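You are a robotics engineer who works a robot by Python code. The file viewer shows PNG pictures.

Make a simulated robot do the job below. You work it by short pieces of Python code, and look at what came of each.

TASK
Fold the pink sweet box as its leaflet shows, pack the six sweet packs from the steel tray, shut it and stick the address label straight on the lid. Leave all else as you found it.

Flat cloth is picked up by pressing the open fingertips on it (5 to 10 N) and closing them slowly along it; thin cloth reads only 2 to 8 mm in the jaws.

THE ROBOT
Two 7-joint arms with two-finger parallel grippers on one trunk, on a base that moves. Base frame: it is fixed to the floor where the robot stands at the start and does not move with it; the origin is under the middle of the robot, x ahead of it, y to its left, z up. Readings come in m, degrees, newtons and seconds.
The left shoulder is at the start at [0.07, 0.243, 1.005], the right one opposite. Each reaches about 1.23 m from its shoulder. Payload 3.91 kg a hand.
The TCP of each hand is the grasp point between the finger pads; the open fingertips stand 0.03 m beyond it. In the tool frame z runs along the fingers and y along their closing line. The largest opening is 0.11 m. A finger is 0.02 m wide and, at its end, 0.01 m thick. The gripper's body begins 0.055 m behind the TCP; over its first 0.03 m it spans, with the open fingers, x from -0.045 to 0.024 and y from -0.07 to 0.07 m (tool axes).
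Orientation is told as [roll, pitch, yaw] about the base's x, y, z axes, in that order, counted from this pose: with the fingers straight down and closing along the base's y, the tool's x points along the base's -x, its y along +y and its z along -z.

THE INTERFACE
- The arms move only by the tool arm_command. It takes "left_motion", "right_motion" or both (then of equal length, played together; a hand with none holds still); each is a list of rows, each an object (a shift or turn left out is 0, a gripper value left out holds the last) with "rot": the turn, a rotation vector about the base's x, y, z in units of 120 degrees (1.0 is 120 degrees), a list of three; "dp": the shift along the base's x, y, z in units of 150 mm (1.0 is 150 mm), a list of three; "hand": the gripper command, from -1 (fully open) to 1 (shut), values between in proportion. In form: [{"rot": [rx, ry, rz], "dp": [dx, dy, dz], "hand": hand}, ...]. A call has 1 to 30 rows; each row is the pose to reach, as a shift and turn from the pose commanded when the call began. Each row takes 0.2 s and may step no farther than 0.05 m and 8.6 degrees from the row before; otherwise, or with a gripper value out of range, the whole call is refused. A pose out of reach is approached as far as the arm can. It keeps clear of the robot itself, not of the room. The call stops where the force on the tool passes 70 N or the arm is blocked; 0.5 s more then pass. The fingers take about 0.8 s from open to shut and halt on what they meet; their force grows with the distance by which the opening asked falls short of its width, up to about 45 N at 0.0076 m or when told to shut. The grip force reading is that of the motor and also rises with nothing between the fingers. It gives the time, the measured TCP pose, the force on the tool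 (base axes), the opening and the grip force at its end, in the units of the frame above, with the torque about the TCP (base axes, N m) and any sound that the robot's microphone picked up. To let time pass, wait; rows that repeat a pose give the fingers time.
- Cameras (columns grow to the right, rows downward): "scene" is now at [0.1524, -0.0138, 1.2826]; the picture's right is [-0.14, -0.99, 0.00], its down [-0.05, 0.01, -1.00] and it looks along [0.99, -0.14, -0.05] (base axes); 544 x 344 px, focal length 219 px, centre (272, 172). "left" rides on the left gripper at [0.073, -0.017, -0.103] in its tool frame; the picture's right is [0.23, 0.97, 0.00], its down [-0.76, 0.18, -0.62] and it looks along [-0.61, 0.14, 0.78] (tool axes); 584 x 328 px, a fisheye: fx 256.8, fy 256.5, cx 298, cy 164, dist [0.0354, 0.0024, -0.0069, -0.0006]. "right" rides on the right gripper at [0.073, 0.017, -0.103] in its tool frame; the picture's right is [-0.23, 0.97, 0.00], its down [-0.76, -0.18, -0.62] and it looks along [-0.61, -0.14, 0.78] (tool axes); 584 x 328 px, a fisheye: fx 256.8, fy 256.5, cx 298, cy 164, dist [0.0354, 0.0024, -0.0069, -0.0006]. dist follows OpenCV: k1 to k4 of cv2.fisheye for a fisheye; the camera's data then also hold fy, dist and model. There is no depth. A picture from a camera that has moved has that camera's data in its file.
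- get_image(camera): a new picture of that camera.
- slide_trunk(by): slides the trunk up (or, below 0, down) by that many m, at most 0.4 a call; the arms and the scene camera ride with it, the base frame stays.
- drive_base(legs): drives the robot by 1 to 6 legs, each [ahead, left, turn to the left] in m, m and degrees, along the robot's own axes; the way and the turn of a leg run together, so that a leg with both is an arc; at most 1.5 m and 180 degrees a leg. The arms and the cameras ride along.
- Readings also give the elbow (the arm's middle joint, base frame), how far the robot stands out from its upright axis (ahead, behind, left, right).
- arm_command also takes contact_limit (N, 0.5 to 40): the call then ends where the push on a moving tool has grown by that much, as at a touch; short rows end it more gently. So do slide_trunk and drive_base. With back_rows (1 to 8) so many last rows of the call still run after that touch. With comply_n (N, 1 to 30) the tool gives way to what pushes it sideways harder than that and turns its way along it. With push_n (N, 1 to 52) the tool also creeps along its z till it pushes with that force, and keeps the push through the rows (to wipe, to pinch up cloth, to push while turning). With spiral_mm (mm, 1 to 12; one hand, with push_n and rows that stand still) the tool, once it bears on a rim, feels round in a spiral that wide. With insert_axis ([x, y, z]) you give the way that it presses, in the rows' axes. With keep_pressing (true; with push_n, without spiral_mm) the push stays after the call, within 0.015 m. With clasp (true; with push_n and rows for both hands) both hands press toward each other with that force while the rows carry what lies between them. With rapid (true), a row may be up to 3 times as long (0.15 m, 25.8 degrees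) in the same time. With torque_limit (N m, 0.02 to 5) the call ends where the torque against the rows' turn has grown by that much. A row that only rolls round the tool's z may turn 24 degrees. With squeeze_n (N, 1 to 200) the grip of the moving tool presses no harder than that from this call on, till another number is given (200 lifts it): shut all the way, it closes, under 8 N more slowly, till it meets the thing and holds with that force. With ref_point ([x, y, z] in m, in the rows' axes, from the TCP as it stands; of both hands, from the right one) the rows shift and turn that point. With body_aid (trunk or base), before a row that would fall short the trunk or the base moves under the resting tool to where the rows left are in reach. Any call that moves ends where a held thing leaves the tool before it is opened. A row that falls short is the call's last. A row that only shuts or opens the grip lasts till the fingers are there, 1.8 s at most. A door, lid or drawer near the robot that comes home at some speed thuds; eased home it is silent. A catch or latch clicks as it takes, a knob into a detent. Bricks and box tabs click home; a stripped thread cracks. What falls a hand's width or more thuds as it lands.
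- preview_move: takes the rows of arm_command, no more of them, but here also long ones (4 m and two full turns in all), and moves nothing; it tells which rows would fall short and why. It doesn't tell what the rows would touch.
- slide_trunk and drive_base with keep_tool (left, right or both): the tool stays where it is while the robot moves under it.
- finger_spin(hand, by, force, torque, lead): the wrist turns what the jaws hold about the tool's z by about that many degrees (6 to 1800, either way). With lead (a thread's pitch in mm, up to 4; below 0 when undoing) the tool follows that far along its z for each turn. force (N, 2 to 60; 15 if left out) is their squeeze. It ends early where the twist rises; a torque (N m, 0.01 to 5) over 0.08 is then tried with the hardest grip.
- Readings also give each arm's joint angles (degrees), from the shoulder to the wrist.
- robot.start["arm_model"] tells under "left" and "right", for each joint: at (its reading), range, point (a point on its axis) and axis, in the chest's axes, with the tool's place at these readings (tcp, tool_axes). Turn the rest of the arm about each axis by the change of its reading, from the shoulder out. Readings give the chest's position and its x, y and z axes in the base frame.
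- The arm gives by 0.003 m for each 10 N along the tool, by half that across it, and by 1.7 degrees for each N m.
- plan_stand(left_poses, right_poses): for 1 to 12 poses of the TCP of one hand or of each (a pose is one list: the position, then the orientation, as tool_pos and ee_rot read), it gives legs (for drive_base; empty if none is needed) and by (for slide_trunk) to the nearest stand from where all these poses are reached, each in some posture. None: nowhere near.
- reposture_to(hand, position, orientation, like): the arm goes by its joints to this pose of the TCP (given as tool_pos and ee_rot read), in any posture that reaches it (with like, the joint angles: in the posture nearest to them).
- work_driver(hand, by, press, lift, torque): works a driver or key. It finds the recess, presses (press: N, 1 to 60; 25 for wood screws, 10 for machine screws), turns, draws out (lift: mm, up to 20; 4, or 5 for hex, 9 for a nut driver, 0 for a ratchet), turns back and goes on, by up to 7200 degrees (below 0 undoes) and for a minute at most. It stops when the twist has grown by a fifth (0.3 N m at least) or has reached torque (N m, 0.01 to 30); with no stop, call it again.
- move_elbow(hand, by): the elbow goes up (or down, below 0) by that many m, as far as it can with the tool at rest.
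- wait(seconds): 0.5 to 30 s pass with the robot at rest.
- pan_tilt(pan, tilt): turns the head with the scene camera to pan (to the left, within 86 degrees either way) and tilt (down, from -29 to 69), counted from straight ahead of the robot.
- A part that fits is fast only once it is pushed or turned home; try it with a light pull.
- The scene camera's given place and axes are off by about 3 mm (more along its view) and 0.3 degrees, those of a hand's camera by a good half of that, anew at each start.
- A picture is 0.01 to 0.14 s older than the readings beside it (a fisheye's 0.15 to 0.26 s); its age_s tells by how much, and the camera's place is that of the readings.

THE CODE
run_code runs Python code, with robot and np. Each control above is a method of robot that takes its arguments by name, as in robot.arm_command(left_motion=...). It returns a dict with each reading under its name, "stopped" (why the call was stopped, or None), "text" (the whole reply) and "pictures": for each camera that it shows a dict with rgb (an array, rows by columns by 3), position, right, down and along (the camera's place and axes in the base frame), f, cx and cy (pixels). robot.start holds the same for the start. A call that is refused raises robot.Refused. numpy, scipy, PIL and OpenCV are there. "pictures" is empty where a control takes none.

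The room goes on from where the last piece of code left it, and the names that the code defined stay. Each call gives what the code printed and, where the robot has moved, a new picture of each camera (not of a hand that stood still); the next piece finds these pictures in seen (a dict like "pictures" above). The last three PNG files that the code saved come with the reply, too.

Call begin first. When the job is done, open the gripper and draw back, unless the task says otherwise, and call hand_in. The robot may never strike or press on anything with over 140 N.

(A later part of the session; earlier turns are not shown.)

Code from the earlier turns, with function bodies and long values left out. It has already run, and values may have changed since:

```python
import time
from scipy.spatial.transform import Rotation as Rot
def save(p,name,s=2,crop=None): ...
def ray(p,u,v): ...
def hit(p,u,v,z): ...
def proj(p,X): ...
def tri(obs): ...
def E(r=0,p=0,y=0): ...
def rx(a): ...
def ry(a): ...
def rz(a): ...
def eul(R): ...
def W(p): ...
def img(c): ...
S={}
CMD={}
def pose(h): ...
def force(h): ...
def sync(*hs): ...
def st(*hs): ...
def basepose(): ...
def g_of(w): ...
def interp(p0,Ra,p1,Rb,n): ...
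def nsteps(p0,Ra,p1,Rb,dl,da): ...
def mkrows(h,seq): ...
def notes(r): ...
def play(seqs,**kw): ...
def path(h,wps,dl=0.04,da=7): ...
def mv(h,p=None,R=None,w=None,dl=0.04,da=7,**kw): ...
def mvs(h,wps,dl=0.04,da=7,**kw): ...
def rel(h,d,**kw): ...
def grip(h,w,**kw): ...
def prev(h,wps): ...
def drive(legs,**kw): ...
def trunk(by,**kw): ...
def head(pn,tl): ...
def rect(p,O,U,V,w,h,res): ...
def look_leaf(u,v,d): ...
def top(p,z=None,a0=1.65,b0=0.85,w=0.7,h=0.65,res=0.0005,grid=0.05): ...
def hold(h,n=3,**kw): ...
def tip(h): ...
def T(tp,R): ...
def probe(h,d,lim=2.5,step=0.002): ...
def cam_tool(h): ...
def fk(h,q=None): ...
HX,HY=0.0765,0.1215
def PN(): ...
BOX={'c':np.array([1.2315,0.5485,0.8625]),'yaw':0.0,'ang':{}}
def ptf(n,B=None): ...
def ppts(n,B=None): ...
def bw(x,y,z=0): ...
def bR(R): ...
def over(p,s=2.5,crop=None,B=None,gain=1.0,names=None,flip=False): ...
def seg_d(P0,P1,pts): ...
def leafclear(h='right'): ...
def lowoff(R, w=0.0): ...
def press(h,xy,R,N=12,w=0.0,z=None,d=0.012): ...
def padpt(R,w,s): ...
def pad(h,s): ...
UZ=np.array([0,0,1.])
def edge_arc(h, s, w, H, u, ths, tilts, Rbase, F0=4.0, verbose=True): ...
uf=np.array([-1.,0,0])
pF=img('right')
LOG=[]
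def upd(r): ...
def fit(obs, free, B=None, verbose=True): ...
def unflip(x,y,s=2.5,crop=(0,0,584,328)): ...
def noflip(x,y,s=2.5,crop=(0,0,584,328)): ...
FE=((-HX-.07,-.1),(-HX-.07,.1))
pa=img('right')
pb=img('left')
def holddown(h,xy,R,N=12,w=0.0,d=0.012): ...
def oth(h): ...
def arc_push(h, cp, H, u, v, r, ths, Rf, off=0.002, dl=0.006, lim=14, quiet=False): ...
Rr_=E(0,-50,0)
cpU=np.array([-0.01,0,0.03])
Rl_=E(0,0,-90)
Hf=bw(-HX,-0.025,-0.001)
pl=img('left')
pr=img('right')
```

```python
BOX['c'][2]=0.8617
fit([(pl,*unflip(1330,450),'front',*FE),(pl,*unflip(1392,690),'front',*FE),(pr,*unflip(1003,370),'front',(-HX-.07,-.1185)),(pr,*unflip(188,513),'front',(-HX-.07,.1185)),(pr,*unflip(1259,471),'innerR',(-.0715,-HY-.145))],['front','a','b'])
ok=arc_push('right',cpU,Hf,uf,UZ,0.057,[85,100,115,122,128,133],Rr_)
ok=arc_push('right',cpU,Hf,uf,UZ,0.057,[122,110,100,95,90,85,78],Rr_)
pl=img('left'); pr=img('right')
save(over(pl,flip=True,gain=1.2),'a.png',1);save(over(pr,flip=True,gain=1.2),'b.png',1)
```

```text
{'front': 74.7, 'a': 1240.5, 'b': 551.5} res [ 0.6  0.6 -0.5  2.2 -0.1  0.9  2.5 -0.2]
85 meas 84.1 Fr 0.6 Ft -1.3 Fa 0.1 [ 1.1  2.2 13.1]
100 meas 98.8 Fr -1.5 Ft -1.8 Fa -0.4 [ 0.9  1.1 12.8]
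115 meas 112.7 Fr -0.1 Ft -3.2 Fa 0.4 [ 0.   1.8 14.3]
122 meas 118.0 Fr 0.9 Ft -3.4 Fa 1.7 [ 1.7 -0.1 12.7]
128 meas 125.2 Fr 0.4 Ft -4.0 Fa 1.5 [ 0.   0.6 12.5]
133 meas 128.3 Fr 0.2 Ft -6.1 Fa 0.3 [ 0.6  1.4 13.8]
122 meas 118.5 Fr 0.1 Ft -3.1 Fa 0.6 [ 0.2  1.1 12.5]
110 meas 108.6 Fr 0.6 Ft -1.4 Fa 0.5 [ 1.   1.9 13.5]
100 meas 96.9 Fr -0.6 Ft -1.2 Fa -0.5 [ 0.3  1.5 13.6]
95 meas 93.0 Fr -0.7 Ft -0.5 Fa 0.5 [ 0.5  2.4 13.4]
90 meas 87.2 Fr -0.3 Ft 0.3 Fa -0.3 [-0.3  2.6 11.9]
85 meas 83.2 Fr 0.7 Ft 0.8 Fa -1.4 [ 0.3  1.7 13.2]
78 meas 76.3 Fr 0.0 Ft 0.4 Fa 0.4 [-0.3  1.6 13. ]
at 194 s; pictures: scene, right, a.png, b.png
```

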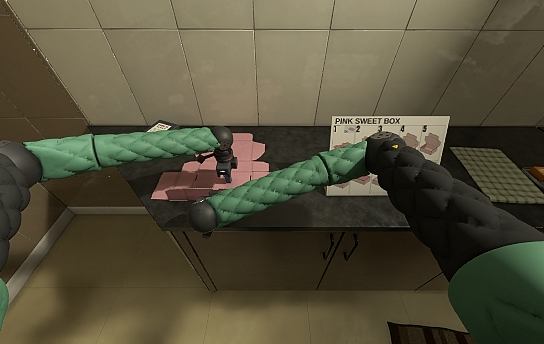

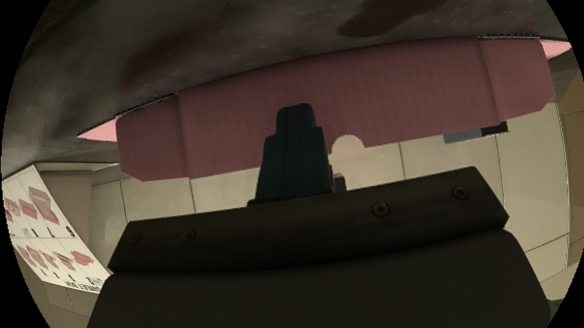

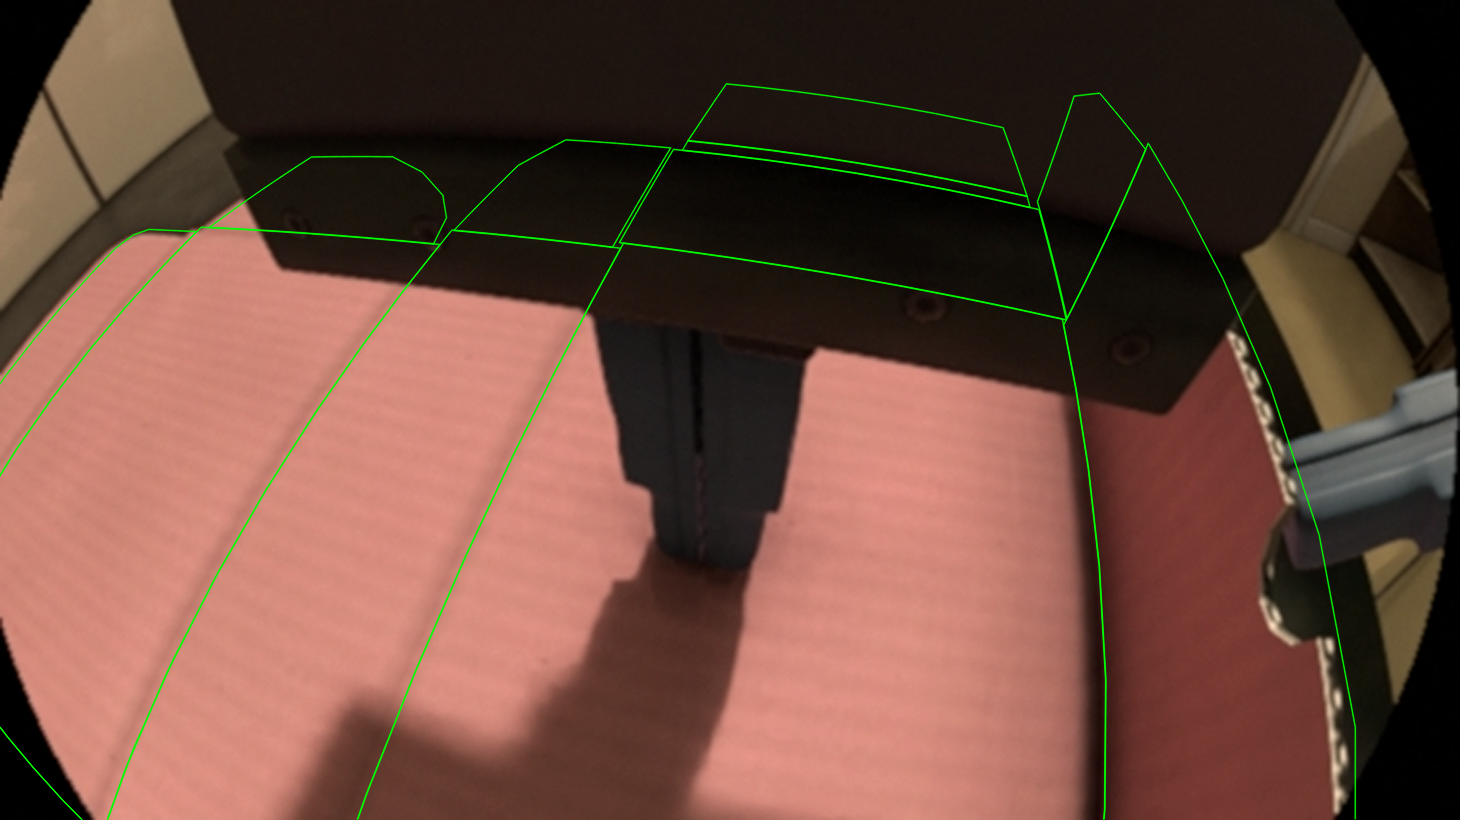

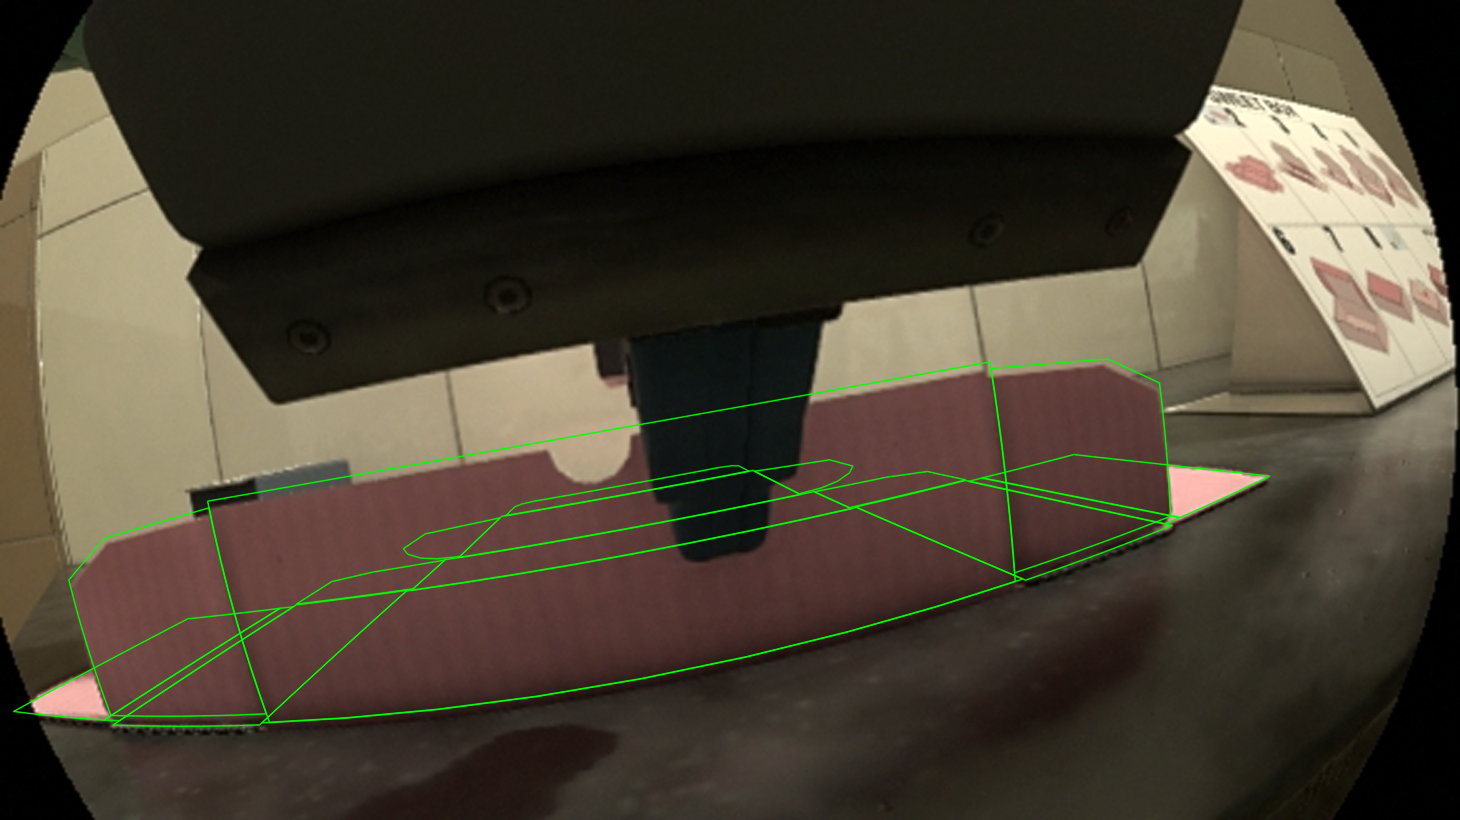

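```python
BOX['ang']['front']=92
rel('right',(-0.05,0,0.03),dl=0.01)
sync('left'); rel('left',(0,0,0.02),dl=0.005); rel('left',(0,0,0.12))
mv('left',(1.30,0.80,1.10),ry(3)@E(0,0,-90),w=0.10)
mvs('right',[((1.03,0.52,1.06),E(0,-20,0)),(T(bw(0.0,0,0.12),E()),E(),0.11),(T(bw(0.0,0,0.04),E()),E())])
holddown('right',bw(0.0,0),E(),N=8,w=0.11)
r=rel('right',(-0.08,0,0),dl=0.005,push_n=8,keep_pressing=True,insert_axis=[0,0,-1])
st()
BOX['c'][0]-=0.08
pl=img('left'); pr=img('right')
save(over(pl,flip=True,gain=1.2),'a.png',1);save(over(pr,flip=True,gain=1.2),'b.png',1)
```

```text
STOPPED stopped in row 7 (right hand): the force on the tool changed by as much as was asked; the commanded pose now lies on the row's line, as far along as the tool got
held [1.2381 0.5507 0.8631] low 0.8631 [-1.9 -1.5  7. ]
left p [1.302  0.8003 1.095 ] rpy [ -2.9  -0.2 -90.1] F [-1.1 -0.5 -0.9] w 0.0999 g 0.0 q [85.3, 61.2, -88.1, 95.2, 88.8, -89.9, -55.9]
right p [1.1577 0.5493 0.894 ] rpy [ 0.  -0.2  0.3] F [ 5.5 -1.5  9.7] w 0.1094 g 0.0 q [65.4, 9.2, -88.3, 93.7, 64.9, -88.9, 83.9]
at 212 s; pictures: scene, right, left, a.png, b.png
```

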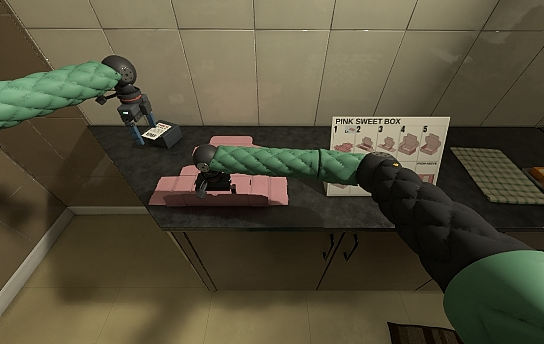

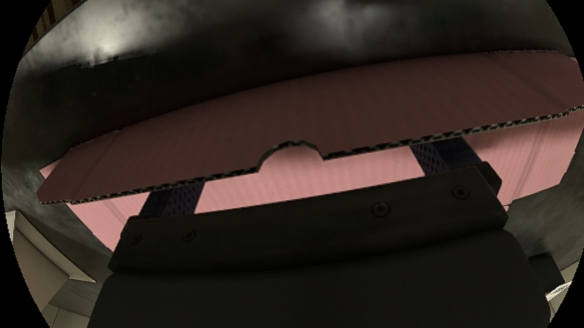

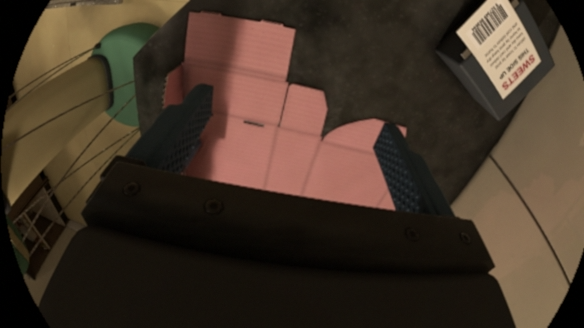

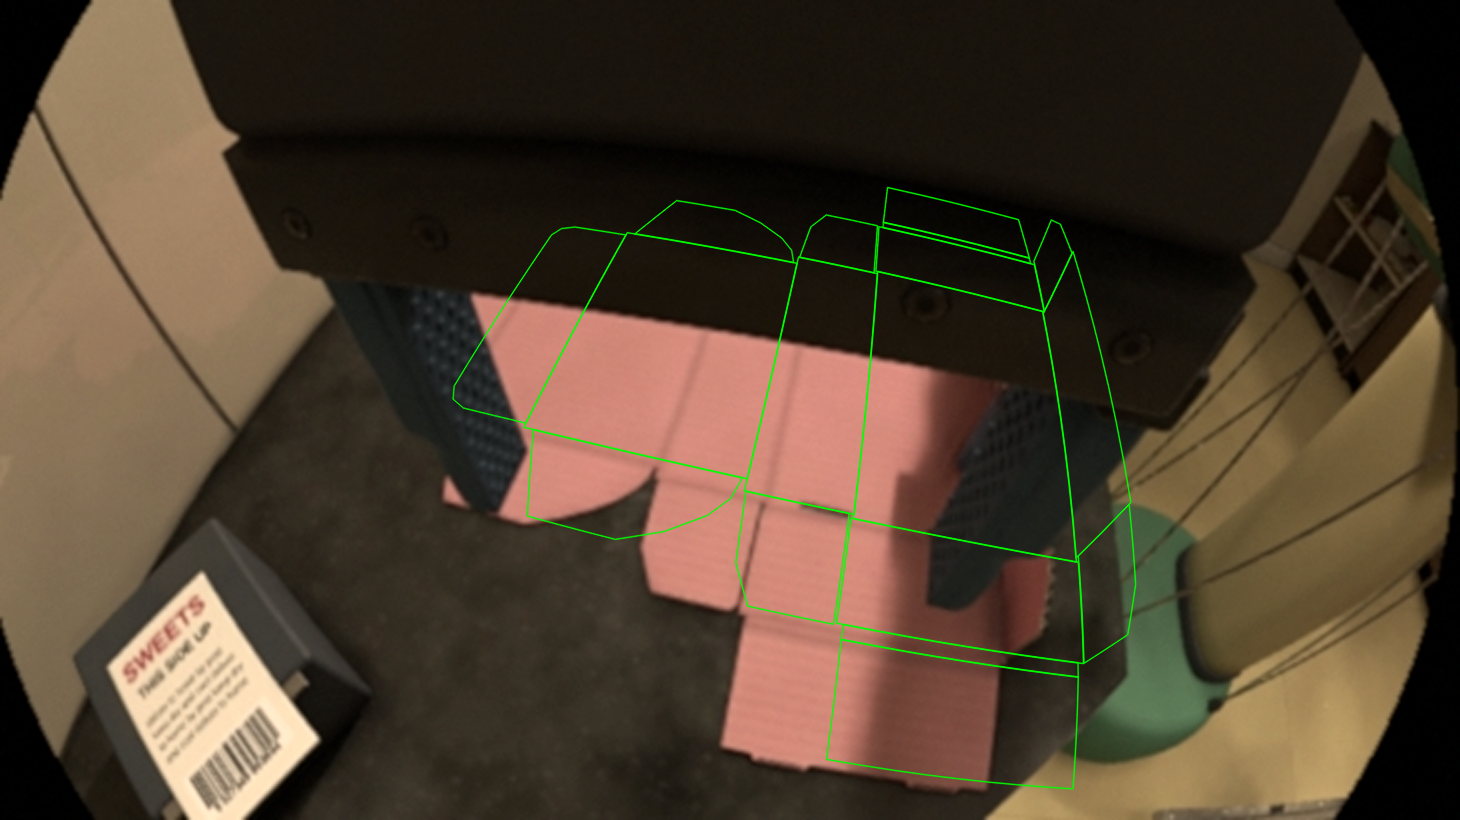

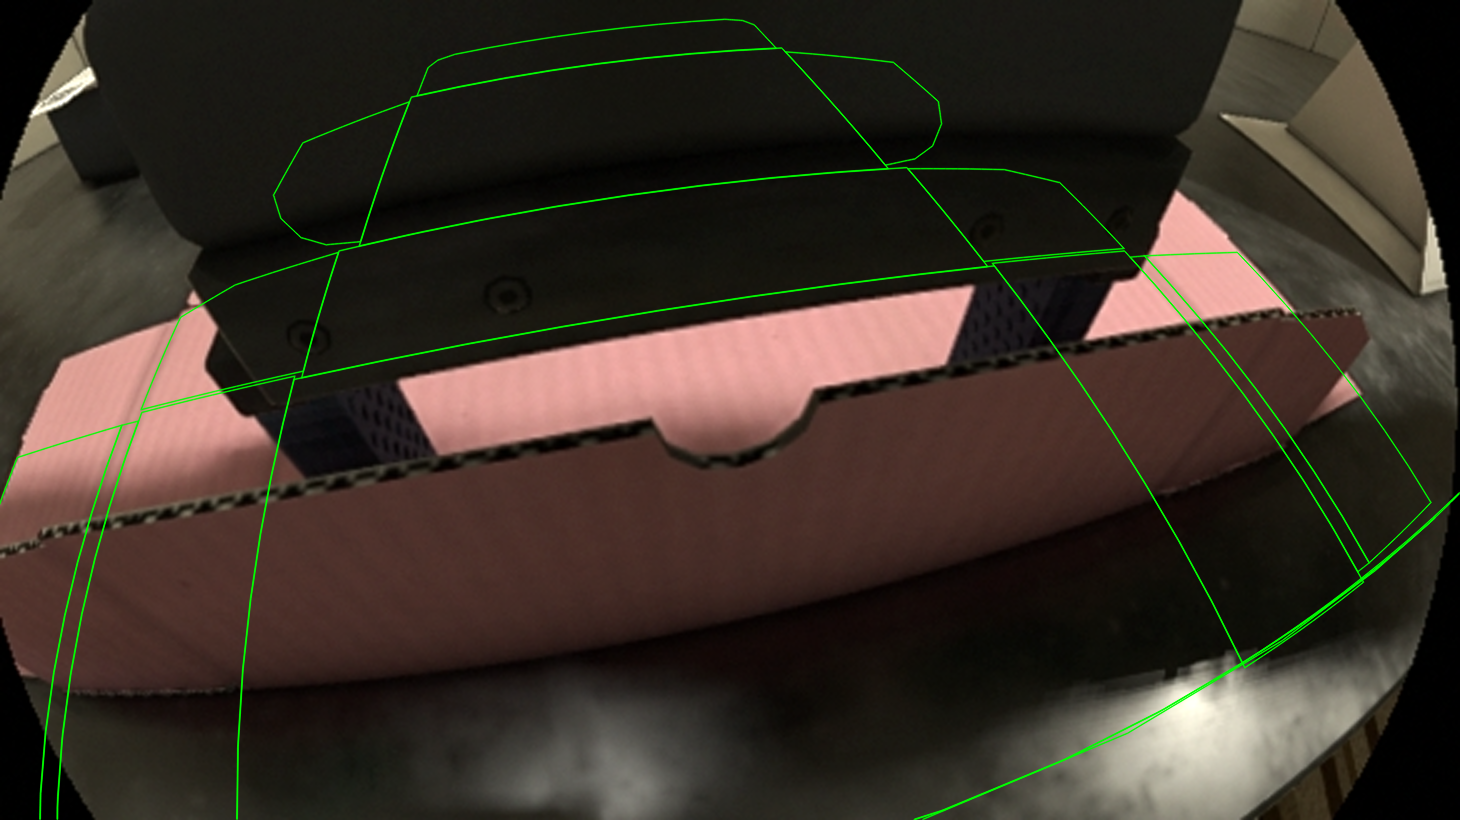

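```python
sync('right'); rel('right',(0,0,0.004),dl=0.002); hold('right',2); st('right')
rel('right',(-0.065,0,0),dl=0.005); hold('right',2); st('right')
rel('right',(0.03,0,0.0),dl=0.01); rel('right',(0,0,0.12))
mv('right',(1.08,0.55,1.06),E(0,-5,0)); time.sleep(.3)
BOX['c'][0]=1.1585
pl=img('left'); pr=img('right')
save(over(pl,flip=True,gain=1.2),'a.png',1);save(over(pr,flip=True,gain=1.2),'b.png',1)
```

```text
right p [1.1563 0.5505 0.8937] rpy [ 0.  -0.1  0.2] F [0.1 0.  0.8] w 0.1095 g 0.1 q [65.4, 9.2, -88.2, 93.8, 65.1, -89.1, 84.0]
right p [1.0946 0.5493 0.8955] rpy [ 0.  -0.1  0.2] F [-0.8  1.2  0. ] w 0.1095 g 0.1 q [64.0, 10.1, -89.5, 101.3, 63.6, -90.8, 90.5]
at 220 s; pictures: scene, right, a.png, b.png
```

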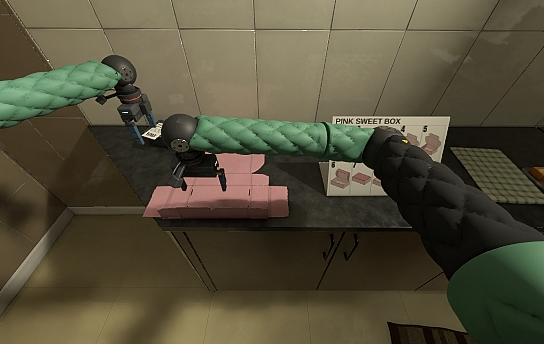

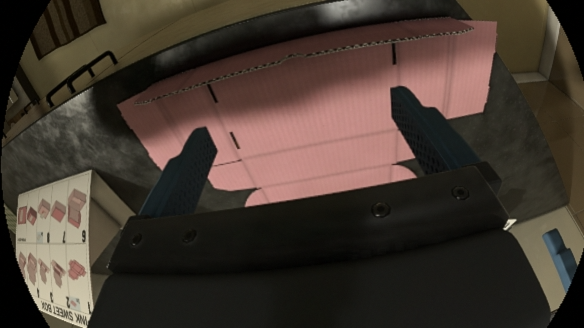

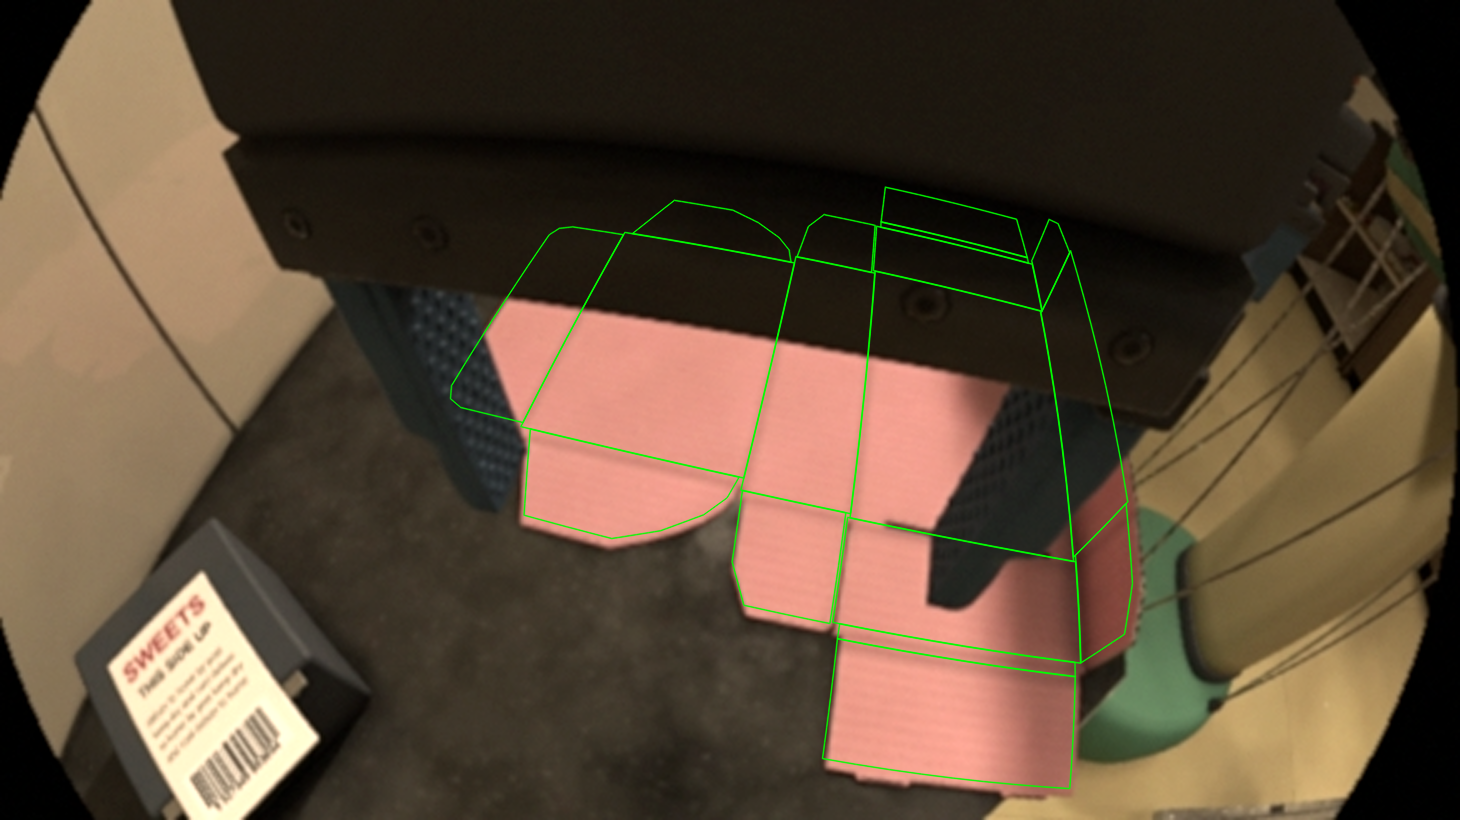

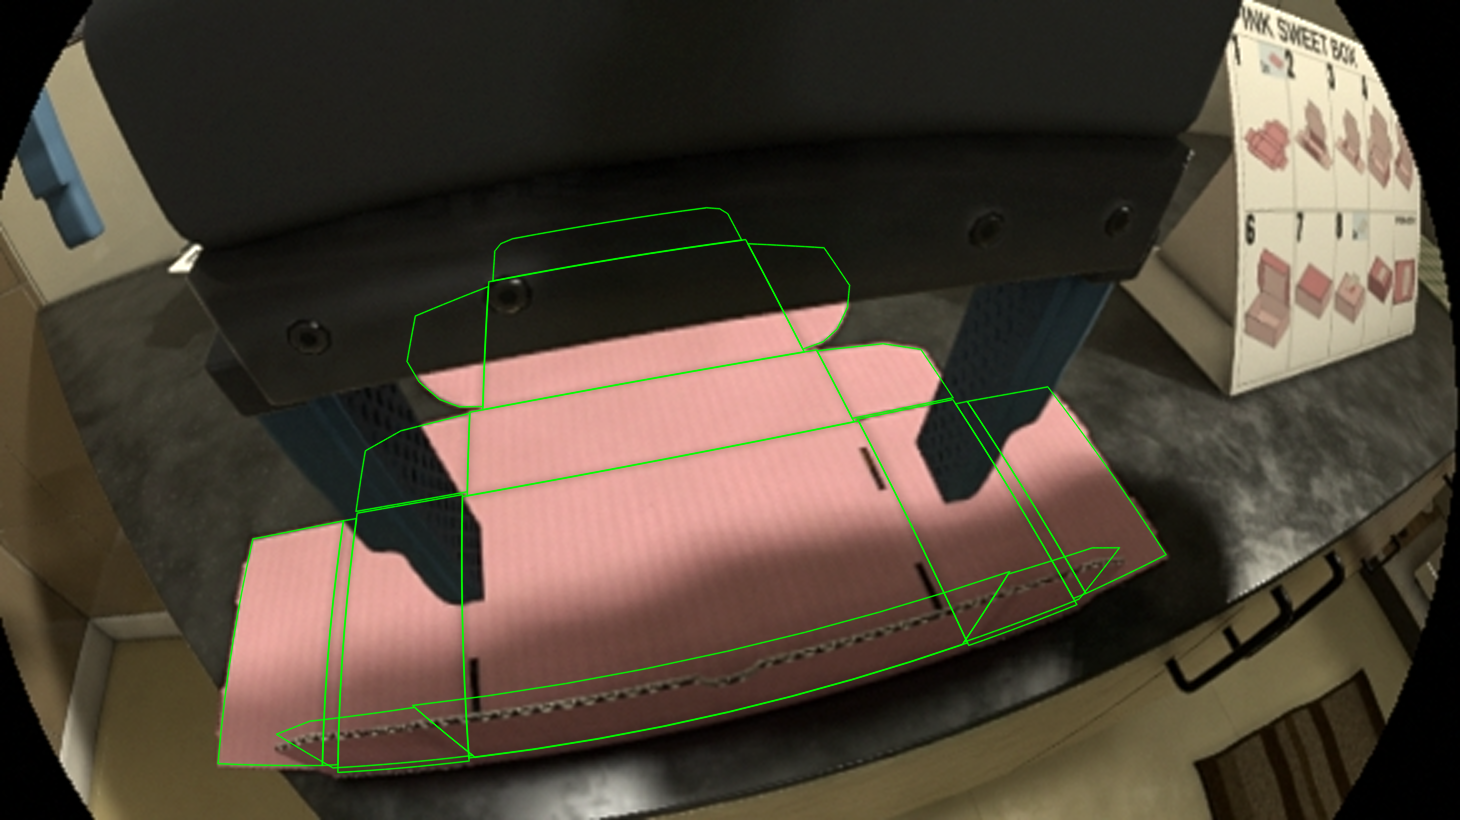

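```python
BOX['c'][:2]=[1.1585,0.551]; BOX['ang']['front']=85
mv('right',T(bw(-0.012,0.02,0.11),E()),E(),w=0.0)
holddown('right',bw(-0.012,0.02),E(),N=15)
def pad_to_edge(h,s,w,edge,u,Rb,gap=0.010,F=5):
    ax=np.cross(u,UZ); R=Rot.from_rotvec(-ax*np.radians(3)).as_matrix()@Rb
    tgt=np.array(edge)+u*gap+[0,0,0.010]
    mv(h,tgt-padpt(R,w,s)+[0,0,0.03],R,w=w); hold(h,2); sync(h)
    mv(h,tgt-padpt(R,w,s),R)
    rel(h,(0,0,-0.02),dl=0.002,contact_limit=2.5); hold(h,3)
    print('down',pad(h,s),np.round(force(h),1))
    rel(h,-u*(gap-0.006),dl=0.003); hold(h,2)
    for i in range(14):
        rel(h,-u*0.0012); hold(h,3)
        print(i,pad(h,s),np.round(force(h),1),np.round(force(oth(h)),1))
        if force(h)@u>F: return True
    return False
ub=np.array([1.,0,0])
mv('left',(1.45,0.60,1.08))
ok=pad_to_edge('left',1,0.10,bw(0.3595,0.02),ub,E(0,0,-90),F=4)
st()
save(over(img('left'),flip=True,gain=1.2),'a.png',1)
```

```text
STOPPED stopped in row 7 (right hand): the force on the tool changed by as much as was asked; the commanded pose now lies on the row's line, as far along as the tool got
held [1.1456 0.5712 0.8638] low 0.8638 [-2.5 -3.1 13.7]
STOPPED stopped in row 6 (left hand): the force on the tool changed by as much as was asked; the commanded pose now lies on the row's line, as far along as the tool got
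down [1.5303 0.5698 0.8614] [-0.3  0.3  0.8]
0 [1.525  0.5694 0.8603] [ 0.2 -0.7 -0.1] [-2.3 -1.4 15.6]
1 [1.5249 0.5693 0.8603] [-0.6  0.1  0. ] [-1.7 -1.3 14.7]
2 [1.5225 0.57   0.8625] [ 0.1 -0.6 -0.1] [-2.1 -1.9 15.1]
3 [1.5214 0.57   0.862 ] [-0.7 -0.   0.4] [-2.  -0.5 16. ]
4 [1.5203 0.5701 0.8605] [ 0.2 -0.6 -0.7] [-3.  -1.3 15.8]
5 [1.52   0.5698 0.8612] [-0.1  0.8 -0.4] [-1.4 -1.3 15.7]
6 [1.5165 0.5702 0.8611] [0.2 0.5 0.5] [-1.7 -1.5 16.3]
7 [1.5162 0.5708 0.8613] [-0.   0.2  0. ] [-1.3 -1.2 15.6]
8 [1.5154 0.5699 0.8618] [ 3.9  0.4 -0.5] [-1.8 -1.  14.9]
9 [1.5153 0.5698 0.8625] [ 6.7  0.4 -0.2] [-1.8 -1.9 15.6]
left p [1.4664 0.5699 0.8947] rpy [ -2.5  -0.2 -89.9] F [ 6.7  0.4 -0.2] w 0.1004 g 2.8 q [75.2, 29.4, -90.0, 63.9, 82.7, -79.3, -54.7]
right p [1.1458 0.5713 0.8938] rpy [-0.   0.2  0.3] F [-1.8 -1.9 15.6] w 0.0003 g 34.7 q [65.4, 7.0, -88.4, 93.2, 65.0, -89.8, 85.5]
at 248 s; pictures: scene, right, left, a.png
```

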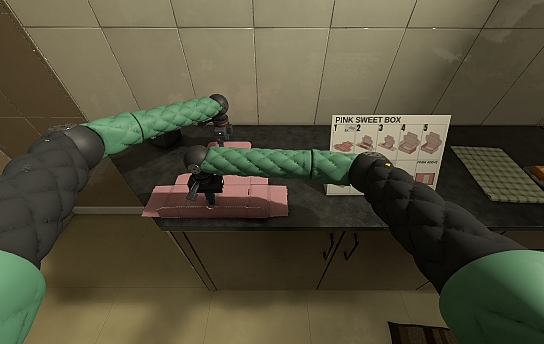

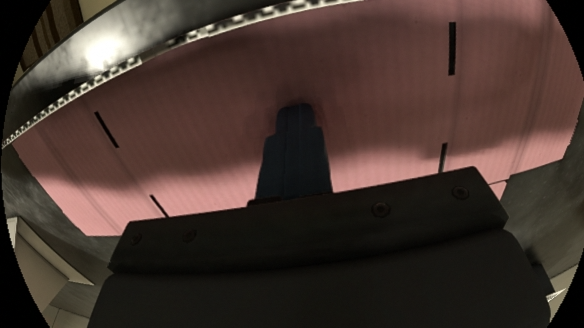

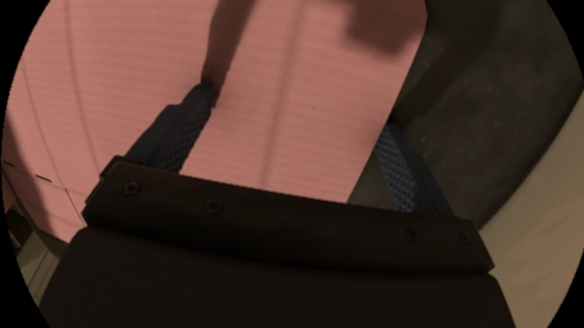

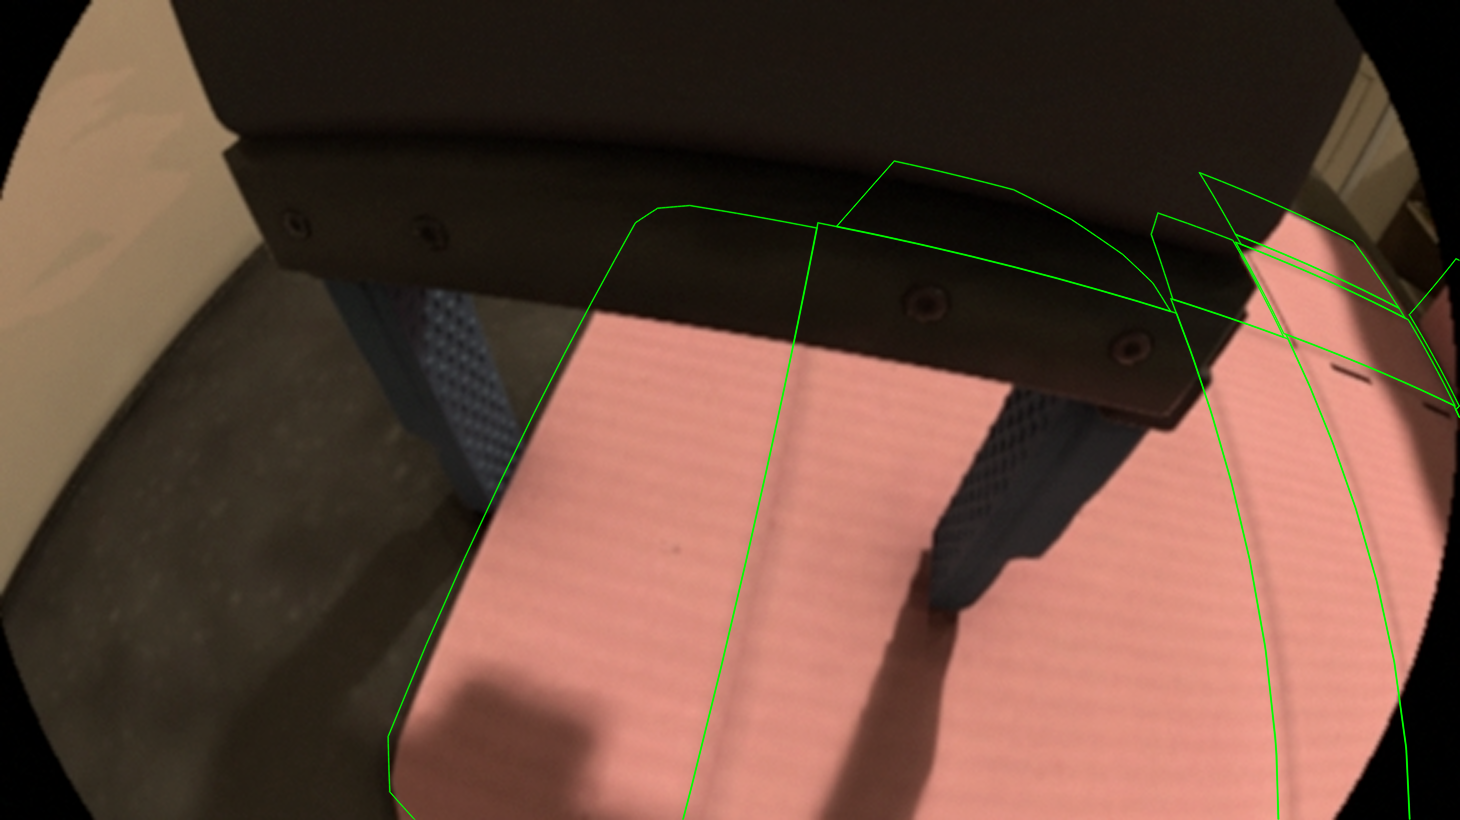

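```python
def chain_arc(h,s,w,H,u,ths,tilts,Rbase,drs,F0=4.0,gain=0.0002):
    ax=np.cross(u,UZ)
    P=CMD[h][0]+padpt(CMD[h][1],w,s); d=P-H; side=(d@ax)*ax
    r=np.hypot(d@u,d[2])
    for th,tl,dr in zip(ths,tilts,drs):
        r-=dr
        t=np.radians(th); e=u*np.cos(t)+UZ*np.sin(t)
        R=Rot.from_rotvec(-ax*np.radians(tl)).as_matrix()@Rbase
        seq=path(h,[(H+side+r*e-padpt(R,w,s),R)],0.004,3)
        res=play({h:seq+[seq[-1]]*3})
        F=force(h); n=-u*np.sin(t)+UZ*np.cos(t); fr=F@e
        print(th,tl,'r %.4f'%r,'Fr %.1f Ft %.1f'%(fr,F@n),pad(h,s),np.round(force(oth(h)),1))
        if F0 is not None: r+=np.clip((fr-F0)*gain,-0.001,0.001)
        if res['stopped'] or np.linalg.norm(F)>18: print('too much'); break
    return r
P=CMD['left'][0]+padpt(CMD['left'][1],0.1,1)
Hb=np.array([P[0]-0.282,P[1],P[2]])
r=chain_arc('left',1,0.1,Hb,ub,[0.7,1.5,3,5,7,10,13],[3,4,5,7,9,12,15],E(0,0,-90),[0,0.0001,0.0001,0.0002,0.0003,0.0005,0.0007],F0=5)
BOX['c'][0]=1.157; BOX['ang'].update(back=7,lid=6,tuck=3)
save(over(img('left'),flip=True,gain=1.2),'a.png',1)
```

```text
0.7 3 r 0.2820 Fr 6.1 Ft -0.2 [1.5161 0.5695 0.8663] [-1.7 -1.7 16.4]
1.5 4 r 0.2821 Fr 0.3 Ft -0.4 [1.5151 0.5703 0.8676] [-1.6 -1.1 15.7]
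3 5 r 0.2811 Fr 0.3 Ft 0.7 [1.5132 0.5704 0.8758] [-1.5 -2.1 15.5]
5 7 r 0.2799 Fr -0.4 Ft -0.2 [1.5112 0.5693 0.8858] [-1.2 -1.6 16. ]
7 9 r 0.2786 Fr 0.1 Ft 0.8 [1.507  0.5703 0.8956] [-1.9 -1.8 16. ]
10 12 r 0.2771 Fr -0.8 Ft 1.4 [1.5049 0.5706 0.9108] [-1.2 -1.7 15.9]
13 15 r 0.2754 Fr -0.3 Ft -0.3 [1.501  0.5713 0.9239] [-2.2 -0.5 15.6]
at 257 s; pictures: scene, left, a.png
```

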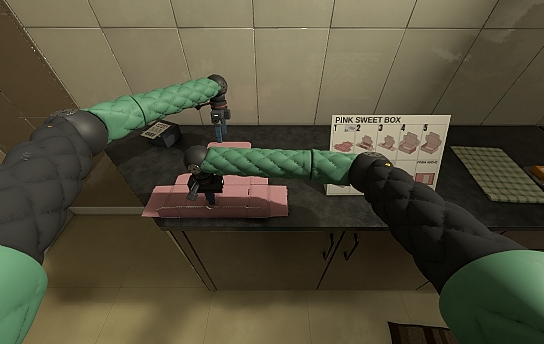

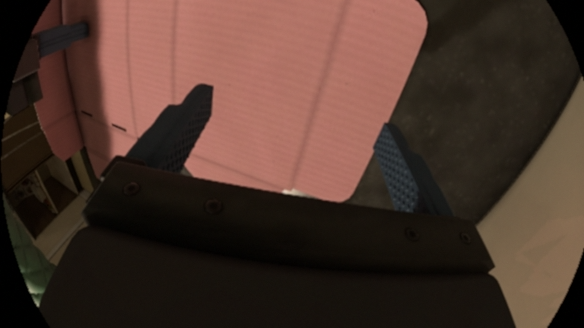

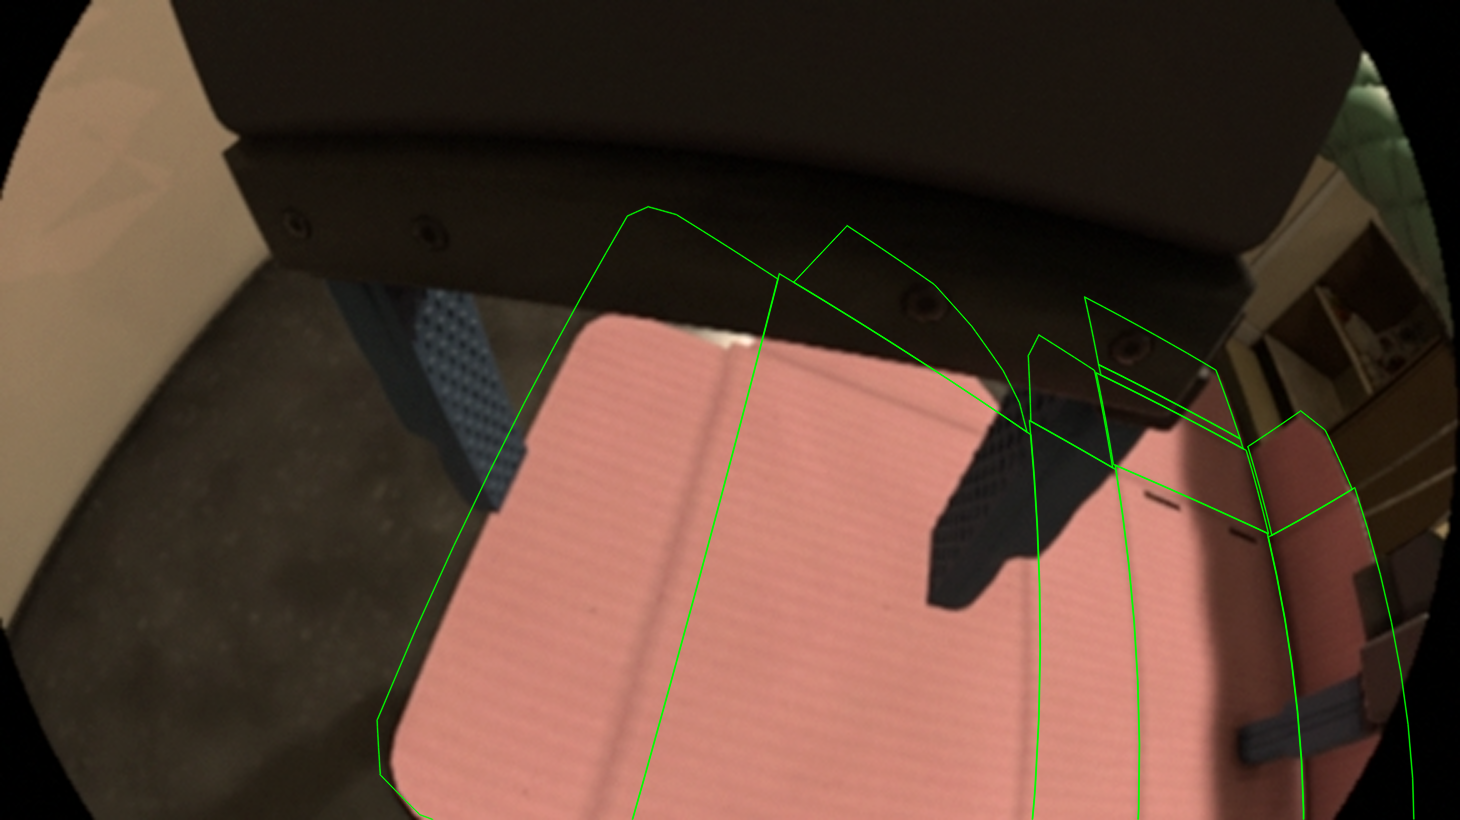

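```python
BOX['ang'].update(back=0,lid=0,tuck=0)
def pad_to_edge(h,s,w,edge,u,Rb,gap=0.008,F=5,tilt=2.5):
    ax=np.cross(u,UZ); R=Rot.from_rotvec(-ax*np.radians(tilt)).as_matrix()@Rb
    tgt=np.array(edge)+u*gap+[0,0,0.010]
    mv(h,tgt-padpt(R,w,s)+[0,0,0.02],R,w=w); hold(h,2); sync(h)
    mv(h,tgt-padpt(R,w,s),R)
    rel(h,(0,0,-0.02),dl=0.002,contact_limit=2.5); hold(h,3)
    rel(h,(0,0,-0.001)); hold(h,3)
    print('down',pad(h,s),np.round(force(h),1))
    for i in range(16):
        dz=np.clip((force(h)[2]-3)*0.0002,-0.0005,0.0005)
        rel(h,-u*0.0012+[0,0,dz]); hold(h,3)
        print(i,pad(h,s),np.round(force(h),1),np.round(force(oth(h)),1))
        if force(h)@u>F+0.6*max(0,force(h)[2]): return True
    return False
rel('left',(0.02,0,0))
ok=pad_to_edge('left',1,0.11,[1.5155,0.57,0.8617],ub,E(0,0,-90),F=4.5)
save(over(img('left'),flip=True,gain=1.5,s=6,crop=(300,70,480,220),names=[]),'a.png',1)
```

```text
STOPPED stopped in row 9 (left hand): the force on the tool changed by as much as was asked; the commanded pose now lies on the row's line, as far along as the tool got
down [1.5256 0.5696 0.8596] [-0.1 -1.7  0.9]
0 [1.5258 0.5707 0.8603] [1.2 0.2 2. ] [-2.2 -0.8 16. ]
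1 [1.524  0.5691 0.86  ] [0.9 1.3 1.7] [-1.4 -1.1 15.3]
2 [1.5222 0.5695 0.8608] [1.5 0.  1.9] [-1.5 -1.7 15.4]
3 [1.5209 0.57   0.8598] [ 2.4 -1.   4.6] [-1.2 -1.2 15.3]
4 [1.5207 0.5681 0.8606] [3.2 1.  3.5] [-1.2 -1.4 15.9]
5 [1.5184 0.5706 0.8603] [ 1.4 -1.3  2.7] [-1.5 -1.3 16.2]
6 [1.5176 0.5686 0.8612] [ 2.7 -1.2  4.2] [-1.  -2.4 14.7]
7 [1.5169 0.5701 0.8604] [ 2.7 -0.4  1.9] [-1.7 -1.5 15.9]
8 [1.5165 0.57   0.8602] [ 8.4 -1.3  2.5] [-1.6 -0.5 16. ]
at 274 s; pictures: scene, left, a.png
```

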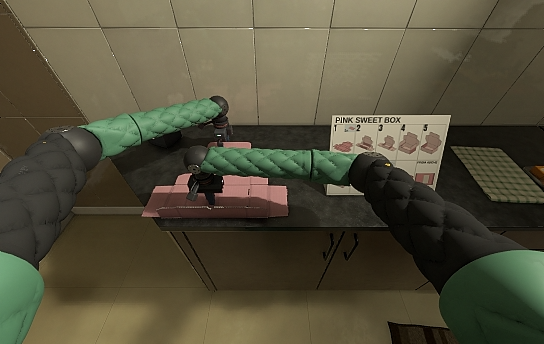

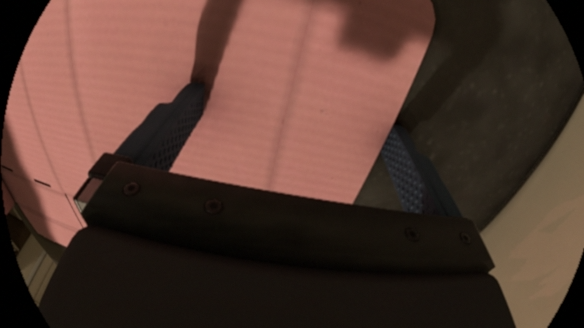

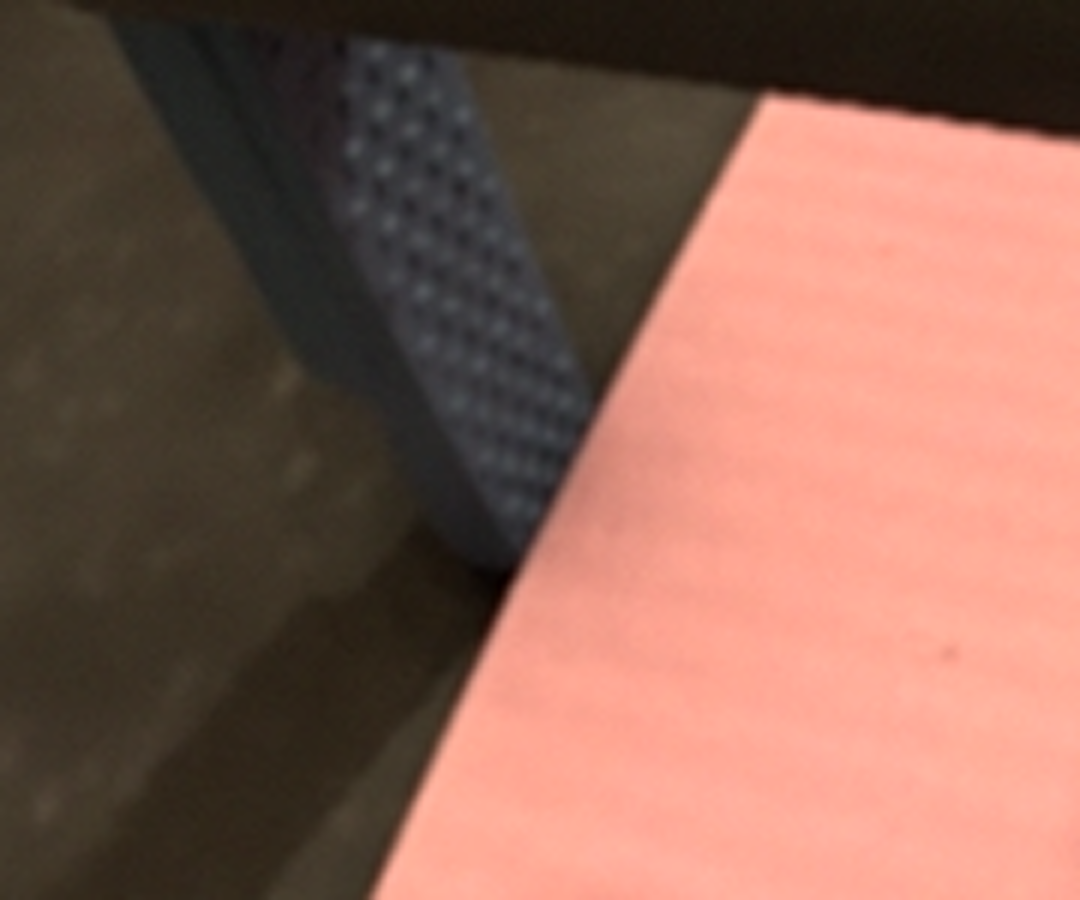

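```python
def lift_edge(h,s,w,u,Rb,sched,P=None):
    ax=np.cross(u,UZ)
    if P is None: P=CMD[h][0]+padpt(CMD[h][1],w,s)
    seq=[]
    for hh,inw,tl in sched:
        R=Rot.from_rotvec(-ax*np.radians(tl)).as_matrix()@Rb
        seq.append((P+UZ*hh/1000-u*inw/1000-padpt(R,w,s),R))
    play({h:seq+[seq[-1]]*2})
    print(sched[-1],pad(h,s),np.round(force(h),1),np.round(force(oth(h)),1))
    return P
Rb=E(0,0,-90)
P=lift_edge('left',1,0.11,ub,Rb,[(2,0.3,3),(4,0.6,4),(7,1.0,5),(11,1.6,7),(16,2.5,9),(22,3.7,12),(30,5.5,15)])
BOX['ang'].update(back=2,lid=2,tuck=15)
save(over(img('left'),flip=True,gain=1.2),'a.png',1)
```

```text
(30, 5.5, 15) [1.5125 0.5713 0.8904] [7.  1.5 0.3] [-1.8 -1.7  8.8]
at 276 s; pictures: scene, left, a.png
```

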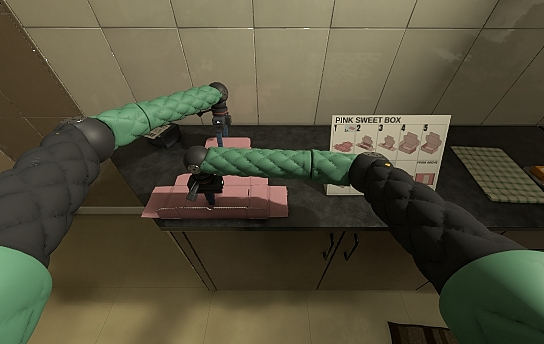

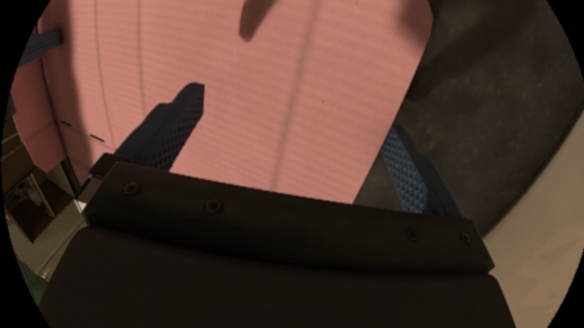

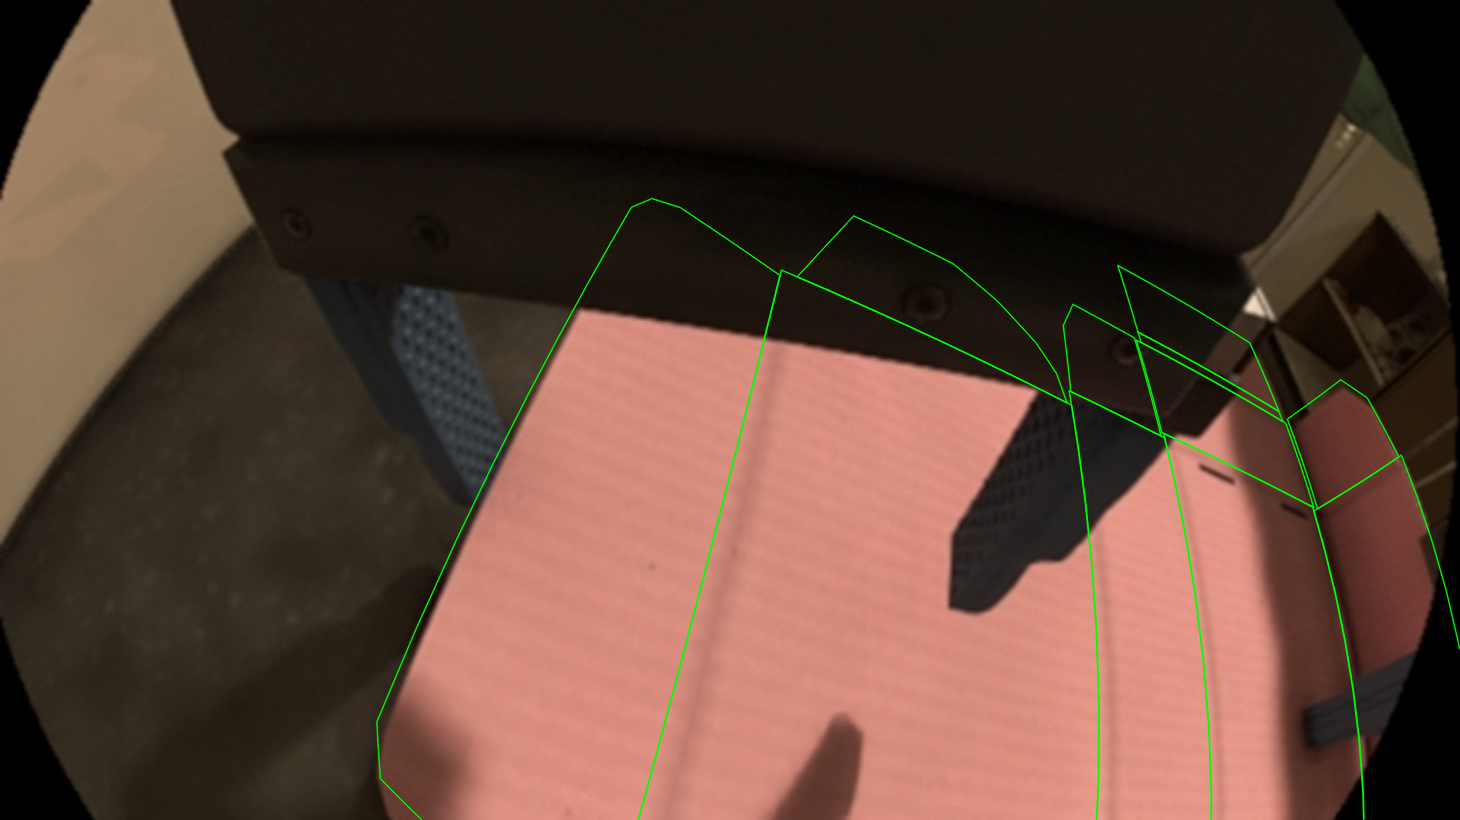

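```python
def sch(h,r,tl): return (h,282-np.sqrt(r*r-h*h),tl)
lift_edge('left',1,0.11,ub,Rb,[sch(37,277.6,17),sch(45,277,19),sch(52,276.4,20),sch(60,275.8,22)],P)
lift_edge('left',1,0.11,ub,Rb,[sch(70,275,23),sch(80,274,24),sch(90,272.6,25),sch(100,271,25)],P)
lift_edge('left',1,0.11,ub,Rb,[sch(110,269,25),sch(120,266,25),sch(128,262,25),sch(135,258,25)],P)
BOX['ang'].update(back=18,lid=15,tuck=15)
pl=img('left');save(over(pl,flip=True,gain=1.2),'a.png',1)
```

```text
(60, np.float64(12.805572123047114), 22) [1.5022 0.5703 0.92  ] [ 0.4 -0.   0.3] [-4.  -2.9 15.6]
(100, np.float64(30.12503101737164), 25) [1.4836 0.5707 0.9587] [ 0.4 -0.3 -0.5] [-5.8 -3.5 15. ]
(135, np.float64(62.13868007309699), 25) [1.4531 0.568  0.9949] [-0.6  0.   0.9] [-4.3 -2.7 16.4]
at 280 s; pictures: scene, left, a.png
```

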